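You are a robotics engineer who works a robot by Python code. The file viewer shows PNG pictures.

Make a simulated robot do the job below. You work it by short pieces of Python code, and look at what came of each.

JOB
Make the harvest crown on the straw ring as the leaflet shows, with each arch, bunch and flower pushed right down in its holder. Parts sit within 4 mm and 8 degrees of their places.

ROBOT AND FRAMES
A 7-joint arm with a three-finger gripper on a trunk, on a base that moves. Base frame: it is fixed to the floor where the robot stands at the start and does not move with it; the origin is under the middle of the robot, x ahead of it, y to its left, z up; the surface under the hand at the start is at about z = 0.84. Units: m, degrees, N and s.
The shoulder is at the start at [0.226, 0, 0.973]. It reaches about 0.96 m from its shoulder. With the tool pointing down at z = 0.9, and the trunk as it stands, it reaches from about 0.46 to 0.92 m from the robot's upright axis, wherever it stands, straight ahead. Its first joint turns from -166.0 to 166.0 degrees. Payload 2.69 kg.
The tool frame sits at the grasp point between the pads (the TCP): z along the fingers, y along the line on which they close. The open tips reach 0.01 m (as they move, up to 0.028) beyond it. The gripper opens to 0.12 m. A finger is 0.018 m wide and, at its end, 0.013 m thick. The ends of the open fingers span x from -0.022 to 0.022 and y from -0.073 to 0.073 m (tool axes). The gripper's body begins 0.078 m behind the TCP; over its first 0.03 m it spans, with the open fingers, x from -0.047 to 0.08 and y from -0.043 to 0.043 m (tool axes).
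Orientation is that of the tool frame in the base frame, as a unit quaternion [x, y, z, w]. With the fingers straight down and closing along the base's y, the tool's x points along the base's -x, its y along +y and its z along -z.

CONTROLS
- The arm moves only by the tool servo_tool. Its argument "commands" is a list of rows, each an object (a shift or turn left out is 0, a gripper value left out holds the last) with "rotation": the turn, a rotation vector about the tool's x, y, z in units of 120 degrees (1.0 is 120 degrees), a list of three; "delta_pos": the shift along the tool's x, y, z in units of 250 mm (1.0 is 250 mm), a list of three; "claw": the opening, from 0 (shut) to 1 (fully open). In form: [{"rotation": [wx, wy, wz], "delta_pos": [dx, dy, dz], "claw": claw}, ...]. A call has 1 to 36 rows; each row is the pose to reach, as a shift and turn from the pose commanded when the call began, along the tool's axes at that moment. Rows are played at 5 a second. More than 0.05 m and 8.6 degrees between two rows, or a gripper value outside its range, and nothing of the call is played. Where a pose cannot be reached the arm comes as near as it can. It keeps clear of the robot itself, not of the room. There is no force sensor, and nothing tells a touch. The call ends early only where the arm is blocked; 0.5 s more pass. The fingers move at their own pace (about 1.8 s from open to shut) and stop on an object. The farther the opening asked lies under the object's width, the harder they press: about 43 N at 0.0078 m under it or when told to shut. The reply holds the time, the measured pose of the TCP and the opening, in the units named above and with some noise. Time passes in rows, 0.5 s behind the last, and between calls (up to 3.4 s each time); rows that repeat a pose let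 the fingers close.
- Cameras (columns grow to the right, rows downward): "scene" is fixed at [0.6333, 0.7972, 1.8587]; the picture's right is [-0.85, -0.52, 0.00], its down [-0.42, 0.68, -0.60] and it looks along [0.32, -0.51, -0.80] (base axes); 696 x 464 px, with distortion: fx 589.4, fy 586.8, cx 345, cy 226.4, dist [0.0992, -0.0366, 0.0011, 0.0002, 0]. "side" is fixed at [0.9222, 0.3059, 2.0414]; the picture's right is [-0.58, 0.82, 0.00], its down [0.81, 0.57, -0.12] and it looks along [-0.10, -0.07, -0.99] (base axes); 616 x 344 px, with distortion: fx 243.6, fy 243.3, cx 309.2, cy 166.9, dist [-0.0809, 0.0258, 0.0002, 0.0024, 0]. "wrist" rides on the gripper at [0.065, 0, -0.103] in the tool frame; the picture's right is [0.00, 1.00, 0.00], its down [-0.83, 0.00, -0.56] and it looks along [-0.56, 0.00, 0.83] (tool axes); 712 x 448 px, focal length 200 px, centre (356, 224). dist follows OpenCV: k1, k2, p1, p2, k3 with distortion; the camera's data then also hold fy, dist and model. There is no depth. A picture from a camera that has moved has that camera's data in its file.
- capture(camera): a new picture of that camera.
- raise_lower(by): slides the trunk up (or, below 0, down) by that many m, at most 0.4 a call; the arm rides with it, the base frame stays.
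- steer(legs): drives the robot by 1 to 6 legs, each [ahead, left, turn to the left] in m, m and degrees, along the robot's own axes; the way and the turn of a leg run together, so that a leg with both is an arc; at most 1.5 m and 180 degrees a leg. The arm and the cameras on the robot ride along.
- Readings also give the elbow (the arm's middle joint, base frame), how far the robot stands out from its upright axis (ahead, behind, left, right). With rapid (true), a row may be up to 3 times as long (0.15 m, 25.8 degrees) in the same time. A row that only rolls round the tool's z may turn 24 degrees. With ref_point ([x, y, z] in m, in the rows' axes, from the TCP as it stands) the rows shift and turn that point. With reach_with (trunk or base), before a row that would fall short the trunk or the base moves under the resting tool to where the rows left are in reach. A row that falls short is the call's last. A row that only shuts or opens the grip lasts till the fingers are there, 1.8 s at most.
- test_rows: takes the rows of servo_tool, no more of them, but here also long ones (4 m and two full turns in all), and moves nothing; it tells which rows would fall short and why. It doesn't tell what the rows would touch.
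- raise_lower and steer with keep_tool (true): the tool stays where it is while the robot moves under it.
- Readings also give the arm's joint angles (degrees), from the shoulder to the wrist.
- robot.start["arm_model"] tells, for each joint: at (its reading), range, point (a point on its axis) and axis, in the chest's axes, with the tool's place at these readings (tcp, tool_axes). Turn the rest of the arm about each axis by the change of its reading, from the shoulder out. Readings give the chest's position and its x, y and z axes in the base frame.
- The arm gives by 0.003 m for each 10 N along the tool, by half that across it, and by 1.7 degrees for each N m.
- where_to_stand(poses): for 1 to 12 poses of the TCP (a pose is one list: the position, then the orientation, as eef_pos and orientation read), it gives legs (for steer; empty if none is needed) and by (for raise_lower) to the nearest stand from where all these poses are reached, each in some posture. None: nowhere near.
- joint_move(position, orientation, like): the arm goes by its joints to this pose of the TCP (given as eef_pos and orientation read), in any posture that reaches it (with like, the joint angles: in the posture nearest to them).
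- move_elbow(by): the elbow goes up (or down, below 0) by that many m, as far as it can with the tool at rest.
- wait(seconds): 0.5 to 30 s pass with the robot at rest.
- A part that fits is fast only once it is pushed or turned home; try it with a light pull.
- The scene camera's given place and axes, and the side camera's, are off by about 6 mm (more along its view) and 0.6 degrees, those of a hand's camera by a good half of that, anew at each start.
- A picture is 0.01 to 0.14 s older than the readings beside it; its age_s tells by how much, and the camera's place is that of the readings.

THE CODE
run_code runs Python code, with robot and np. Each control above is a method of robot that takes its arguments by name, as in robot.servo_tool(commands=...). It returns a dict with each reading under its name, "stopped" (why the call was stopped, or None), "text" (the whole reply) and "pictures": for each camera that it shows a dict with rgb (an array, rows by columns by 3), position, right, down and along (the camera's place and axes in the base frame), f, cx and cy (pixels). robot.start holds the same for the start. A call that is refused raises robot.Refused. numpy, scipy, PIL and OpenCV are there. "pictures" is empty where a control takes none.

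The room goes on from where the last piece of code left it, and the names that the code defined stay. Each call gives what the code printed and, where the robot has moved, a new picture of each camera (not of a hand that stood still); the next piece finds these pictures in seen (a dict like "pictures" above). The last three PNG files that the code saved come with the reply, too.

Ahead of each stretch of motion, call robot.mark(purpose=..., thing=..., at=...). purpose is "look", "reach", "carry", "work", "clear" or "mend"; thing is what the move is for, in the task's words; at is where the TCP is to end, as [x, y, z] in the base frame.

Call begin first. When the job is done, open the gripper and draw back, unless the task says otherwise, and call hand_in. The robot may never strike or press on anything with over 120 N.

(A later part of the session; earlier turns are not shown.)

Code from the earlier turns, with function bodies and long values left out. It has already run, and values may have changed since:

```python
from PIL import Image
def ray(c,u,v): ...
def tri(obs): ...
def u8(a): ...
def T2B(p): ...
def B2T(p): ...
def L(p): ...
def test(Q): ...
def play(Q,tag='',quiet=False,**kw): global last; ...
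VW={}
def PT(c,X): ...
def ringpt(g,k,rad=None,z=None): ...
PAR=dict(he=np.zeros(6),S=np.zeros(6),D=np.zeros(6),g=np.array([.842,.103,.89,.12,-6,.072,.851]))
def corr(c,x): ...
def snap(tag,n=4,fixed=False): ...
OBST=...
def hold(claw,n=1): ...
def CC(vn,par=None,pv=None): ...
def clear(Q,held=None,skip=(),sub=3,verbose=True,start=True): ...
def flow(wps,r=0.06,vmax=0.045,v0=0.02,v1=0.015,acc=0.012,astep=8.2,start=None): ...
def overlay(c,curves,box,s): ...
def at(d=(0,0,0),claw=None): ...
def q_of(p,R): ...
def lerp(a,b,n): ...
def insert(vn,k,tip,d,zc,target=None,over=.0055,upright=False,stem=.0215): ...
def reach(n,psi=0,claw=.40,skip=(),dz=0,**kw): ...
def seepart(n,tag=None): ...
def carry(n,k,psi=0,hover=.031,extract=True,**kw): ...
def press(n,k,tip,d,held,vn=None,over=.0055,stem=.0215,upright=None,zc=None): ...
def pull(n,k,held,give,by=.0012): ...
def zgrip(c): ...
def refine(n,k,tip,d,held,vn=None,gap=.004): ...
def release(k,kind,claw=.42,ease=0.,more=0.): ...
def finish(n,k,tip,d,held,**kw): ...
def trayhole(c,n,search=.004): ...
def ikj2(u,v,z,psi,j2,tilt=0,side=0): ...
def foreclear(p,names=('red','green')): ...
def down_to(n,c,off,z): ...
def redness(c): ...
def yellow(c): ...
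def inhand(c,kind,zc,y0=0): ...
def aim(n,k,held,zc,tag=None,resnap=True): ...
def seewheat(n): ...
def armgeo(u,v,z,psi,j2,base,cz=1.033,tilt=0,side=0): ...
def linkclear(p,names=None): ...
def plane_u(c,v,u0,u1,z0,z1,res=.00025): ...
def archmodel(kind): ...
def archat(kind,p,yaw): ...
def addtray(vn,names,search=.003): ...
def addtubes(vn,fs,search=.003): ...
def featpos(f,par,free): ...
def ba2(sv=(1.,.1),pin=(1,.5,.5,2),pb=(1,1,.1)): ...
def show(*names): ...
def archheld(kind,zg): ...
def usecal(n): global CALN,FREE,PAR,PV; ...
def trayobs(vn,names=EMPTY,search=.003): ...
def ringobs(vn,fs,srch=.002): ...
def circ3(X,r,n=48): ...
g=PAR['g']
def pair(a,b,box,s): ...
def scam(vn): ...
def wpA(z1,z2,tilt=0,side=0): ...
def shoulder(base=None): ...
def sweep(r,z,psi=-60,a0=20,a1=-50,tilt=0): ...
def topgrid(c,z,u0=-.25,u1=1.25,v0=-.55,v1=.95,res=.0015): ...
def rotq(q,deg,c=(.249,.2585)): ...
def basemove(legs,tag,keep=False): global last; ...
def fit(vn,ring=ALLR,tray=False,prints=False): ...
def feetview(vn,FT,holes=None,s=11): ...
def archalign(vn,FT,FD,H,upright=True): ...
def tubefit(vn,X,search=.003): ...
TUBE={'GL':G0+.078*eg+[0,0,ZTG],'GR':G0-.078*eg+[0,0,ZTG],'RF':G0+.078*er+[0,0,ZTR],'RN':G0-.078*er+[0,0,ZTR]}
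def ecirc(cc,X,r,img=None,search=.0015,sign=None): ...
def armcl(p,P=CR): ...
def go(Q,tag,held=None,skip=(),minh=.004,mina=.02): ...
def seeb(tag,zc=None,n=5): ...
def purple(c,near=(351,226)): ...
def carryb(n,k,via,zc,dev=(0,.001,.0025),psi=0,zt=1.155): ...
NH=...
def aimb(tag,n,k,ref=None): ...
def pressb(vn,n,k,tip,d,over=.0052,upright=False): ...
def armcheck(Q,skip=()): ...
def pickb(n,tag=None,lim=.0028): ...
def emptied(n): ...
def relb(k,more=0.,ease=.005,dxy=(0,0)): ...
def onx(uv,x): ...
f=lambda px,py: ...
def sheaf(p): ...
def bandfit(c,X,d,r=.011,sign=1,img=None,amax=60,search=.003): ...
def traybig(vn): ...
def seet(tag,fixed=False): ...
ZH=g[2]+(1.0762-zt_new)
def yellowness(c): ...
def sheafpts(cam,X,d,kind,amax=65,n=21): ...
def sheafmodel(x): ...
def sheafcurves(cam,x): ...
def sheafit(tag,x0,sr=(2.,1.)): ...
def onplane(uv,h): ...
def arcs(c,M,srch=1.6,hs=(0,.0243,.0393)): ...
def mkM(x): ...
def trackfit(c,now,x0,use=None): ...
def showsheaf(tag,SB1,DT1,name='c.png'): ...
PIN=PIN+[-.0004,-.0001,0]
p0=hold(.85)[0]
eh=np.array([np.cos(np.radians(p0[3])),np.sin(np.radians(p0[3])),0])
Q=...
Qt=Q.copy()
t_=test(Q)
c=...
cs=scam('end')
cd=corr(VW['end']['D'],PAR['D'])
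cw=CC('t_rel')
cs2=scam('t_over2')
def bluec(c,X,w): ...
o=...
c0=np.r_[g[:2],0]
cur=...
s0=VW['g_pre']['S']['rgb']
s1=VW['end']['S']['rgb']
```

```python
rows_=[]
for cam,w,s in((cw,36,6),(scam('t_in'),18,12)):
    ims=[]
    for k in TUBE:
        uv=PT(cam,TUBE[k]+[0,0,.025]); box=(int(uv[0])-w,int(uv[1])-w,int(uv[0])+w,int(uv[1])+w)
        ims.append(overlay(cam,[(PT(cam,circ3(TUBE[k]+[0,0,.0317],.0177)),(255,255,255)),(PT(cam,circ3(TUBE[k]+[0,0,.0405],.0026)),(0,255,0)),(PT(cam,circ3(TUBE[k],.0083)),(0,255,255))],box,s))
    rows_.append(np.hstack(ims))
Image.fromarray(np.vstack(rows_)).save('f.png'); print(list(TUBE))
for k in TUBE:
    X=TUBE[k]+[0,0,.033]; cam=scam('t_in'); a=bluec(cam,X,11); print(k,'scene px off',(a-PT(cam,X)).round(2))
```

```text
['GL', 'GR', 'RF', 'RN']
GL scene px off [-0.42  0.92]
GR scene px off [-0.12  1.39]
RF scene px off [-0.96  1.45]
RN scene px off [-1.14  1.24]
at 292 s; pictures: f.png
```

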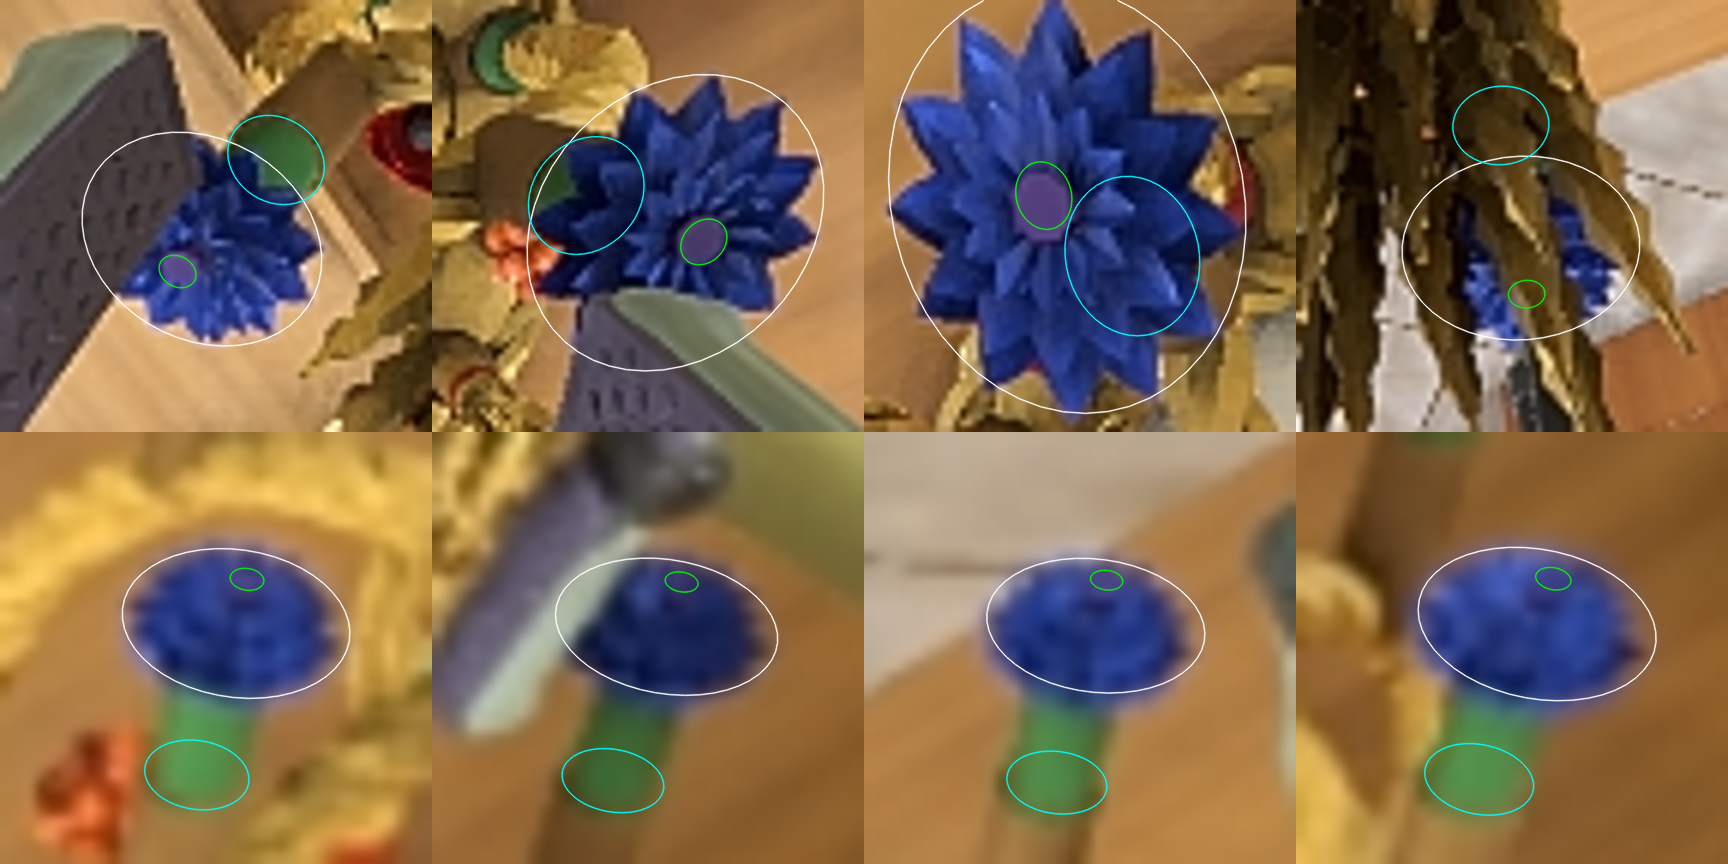

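Request:
hand_in()

```text
Handed in.
```

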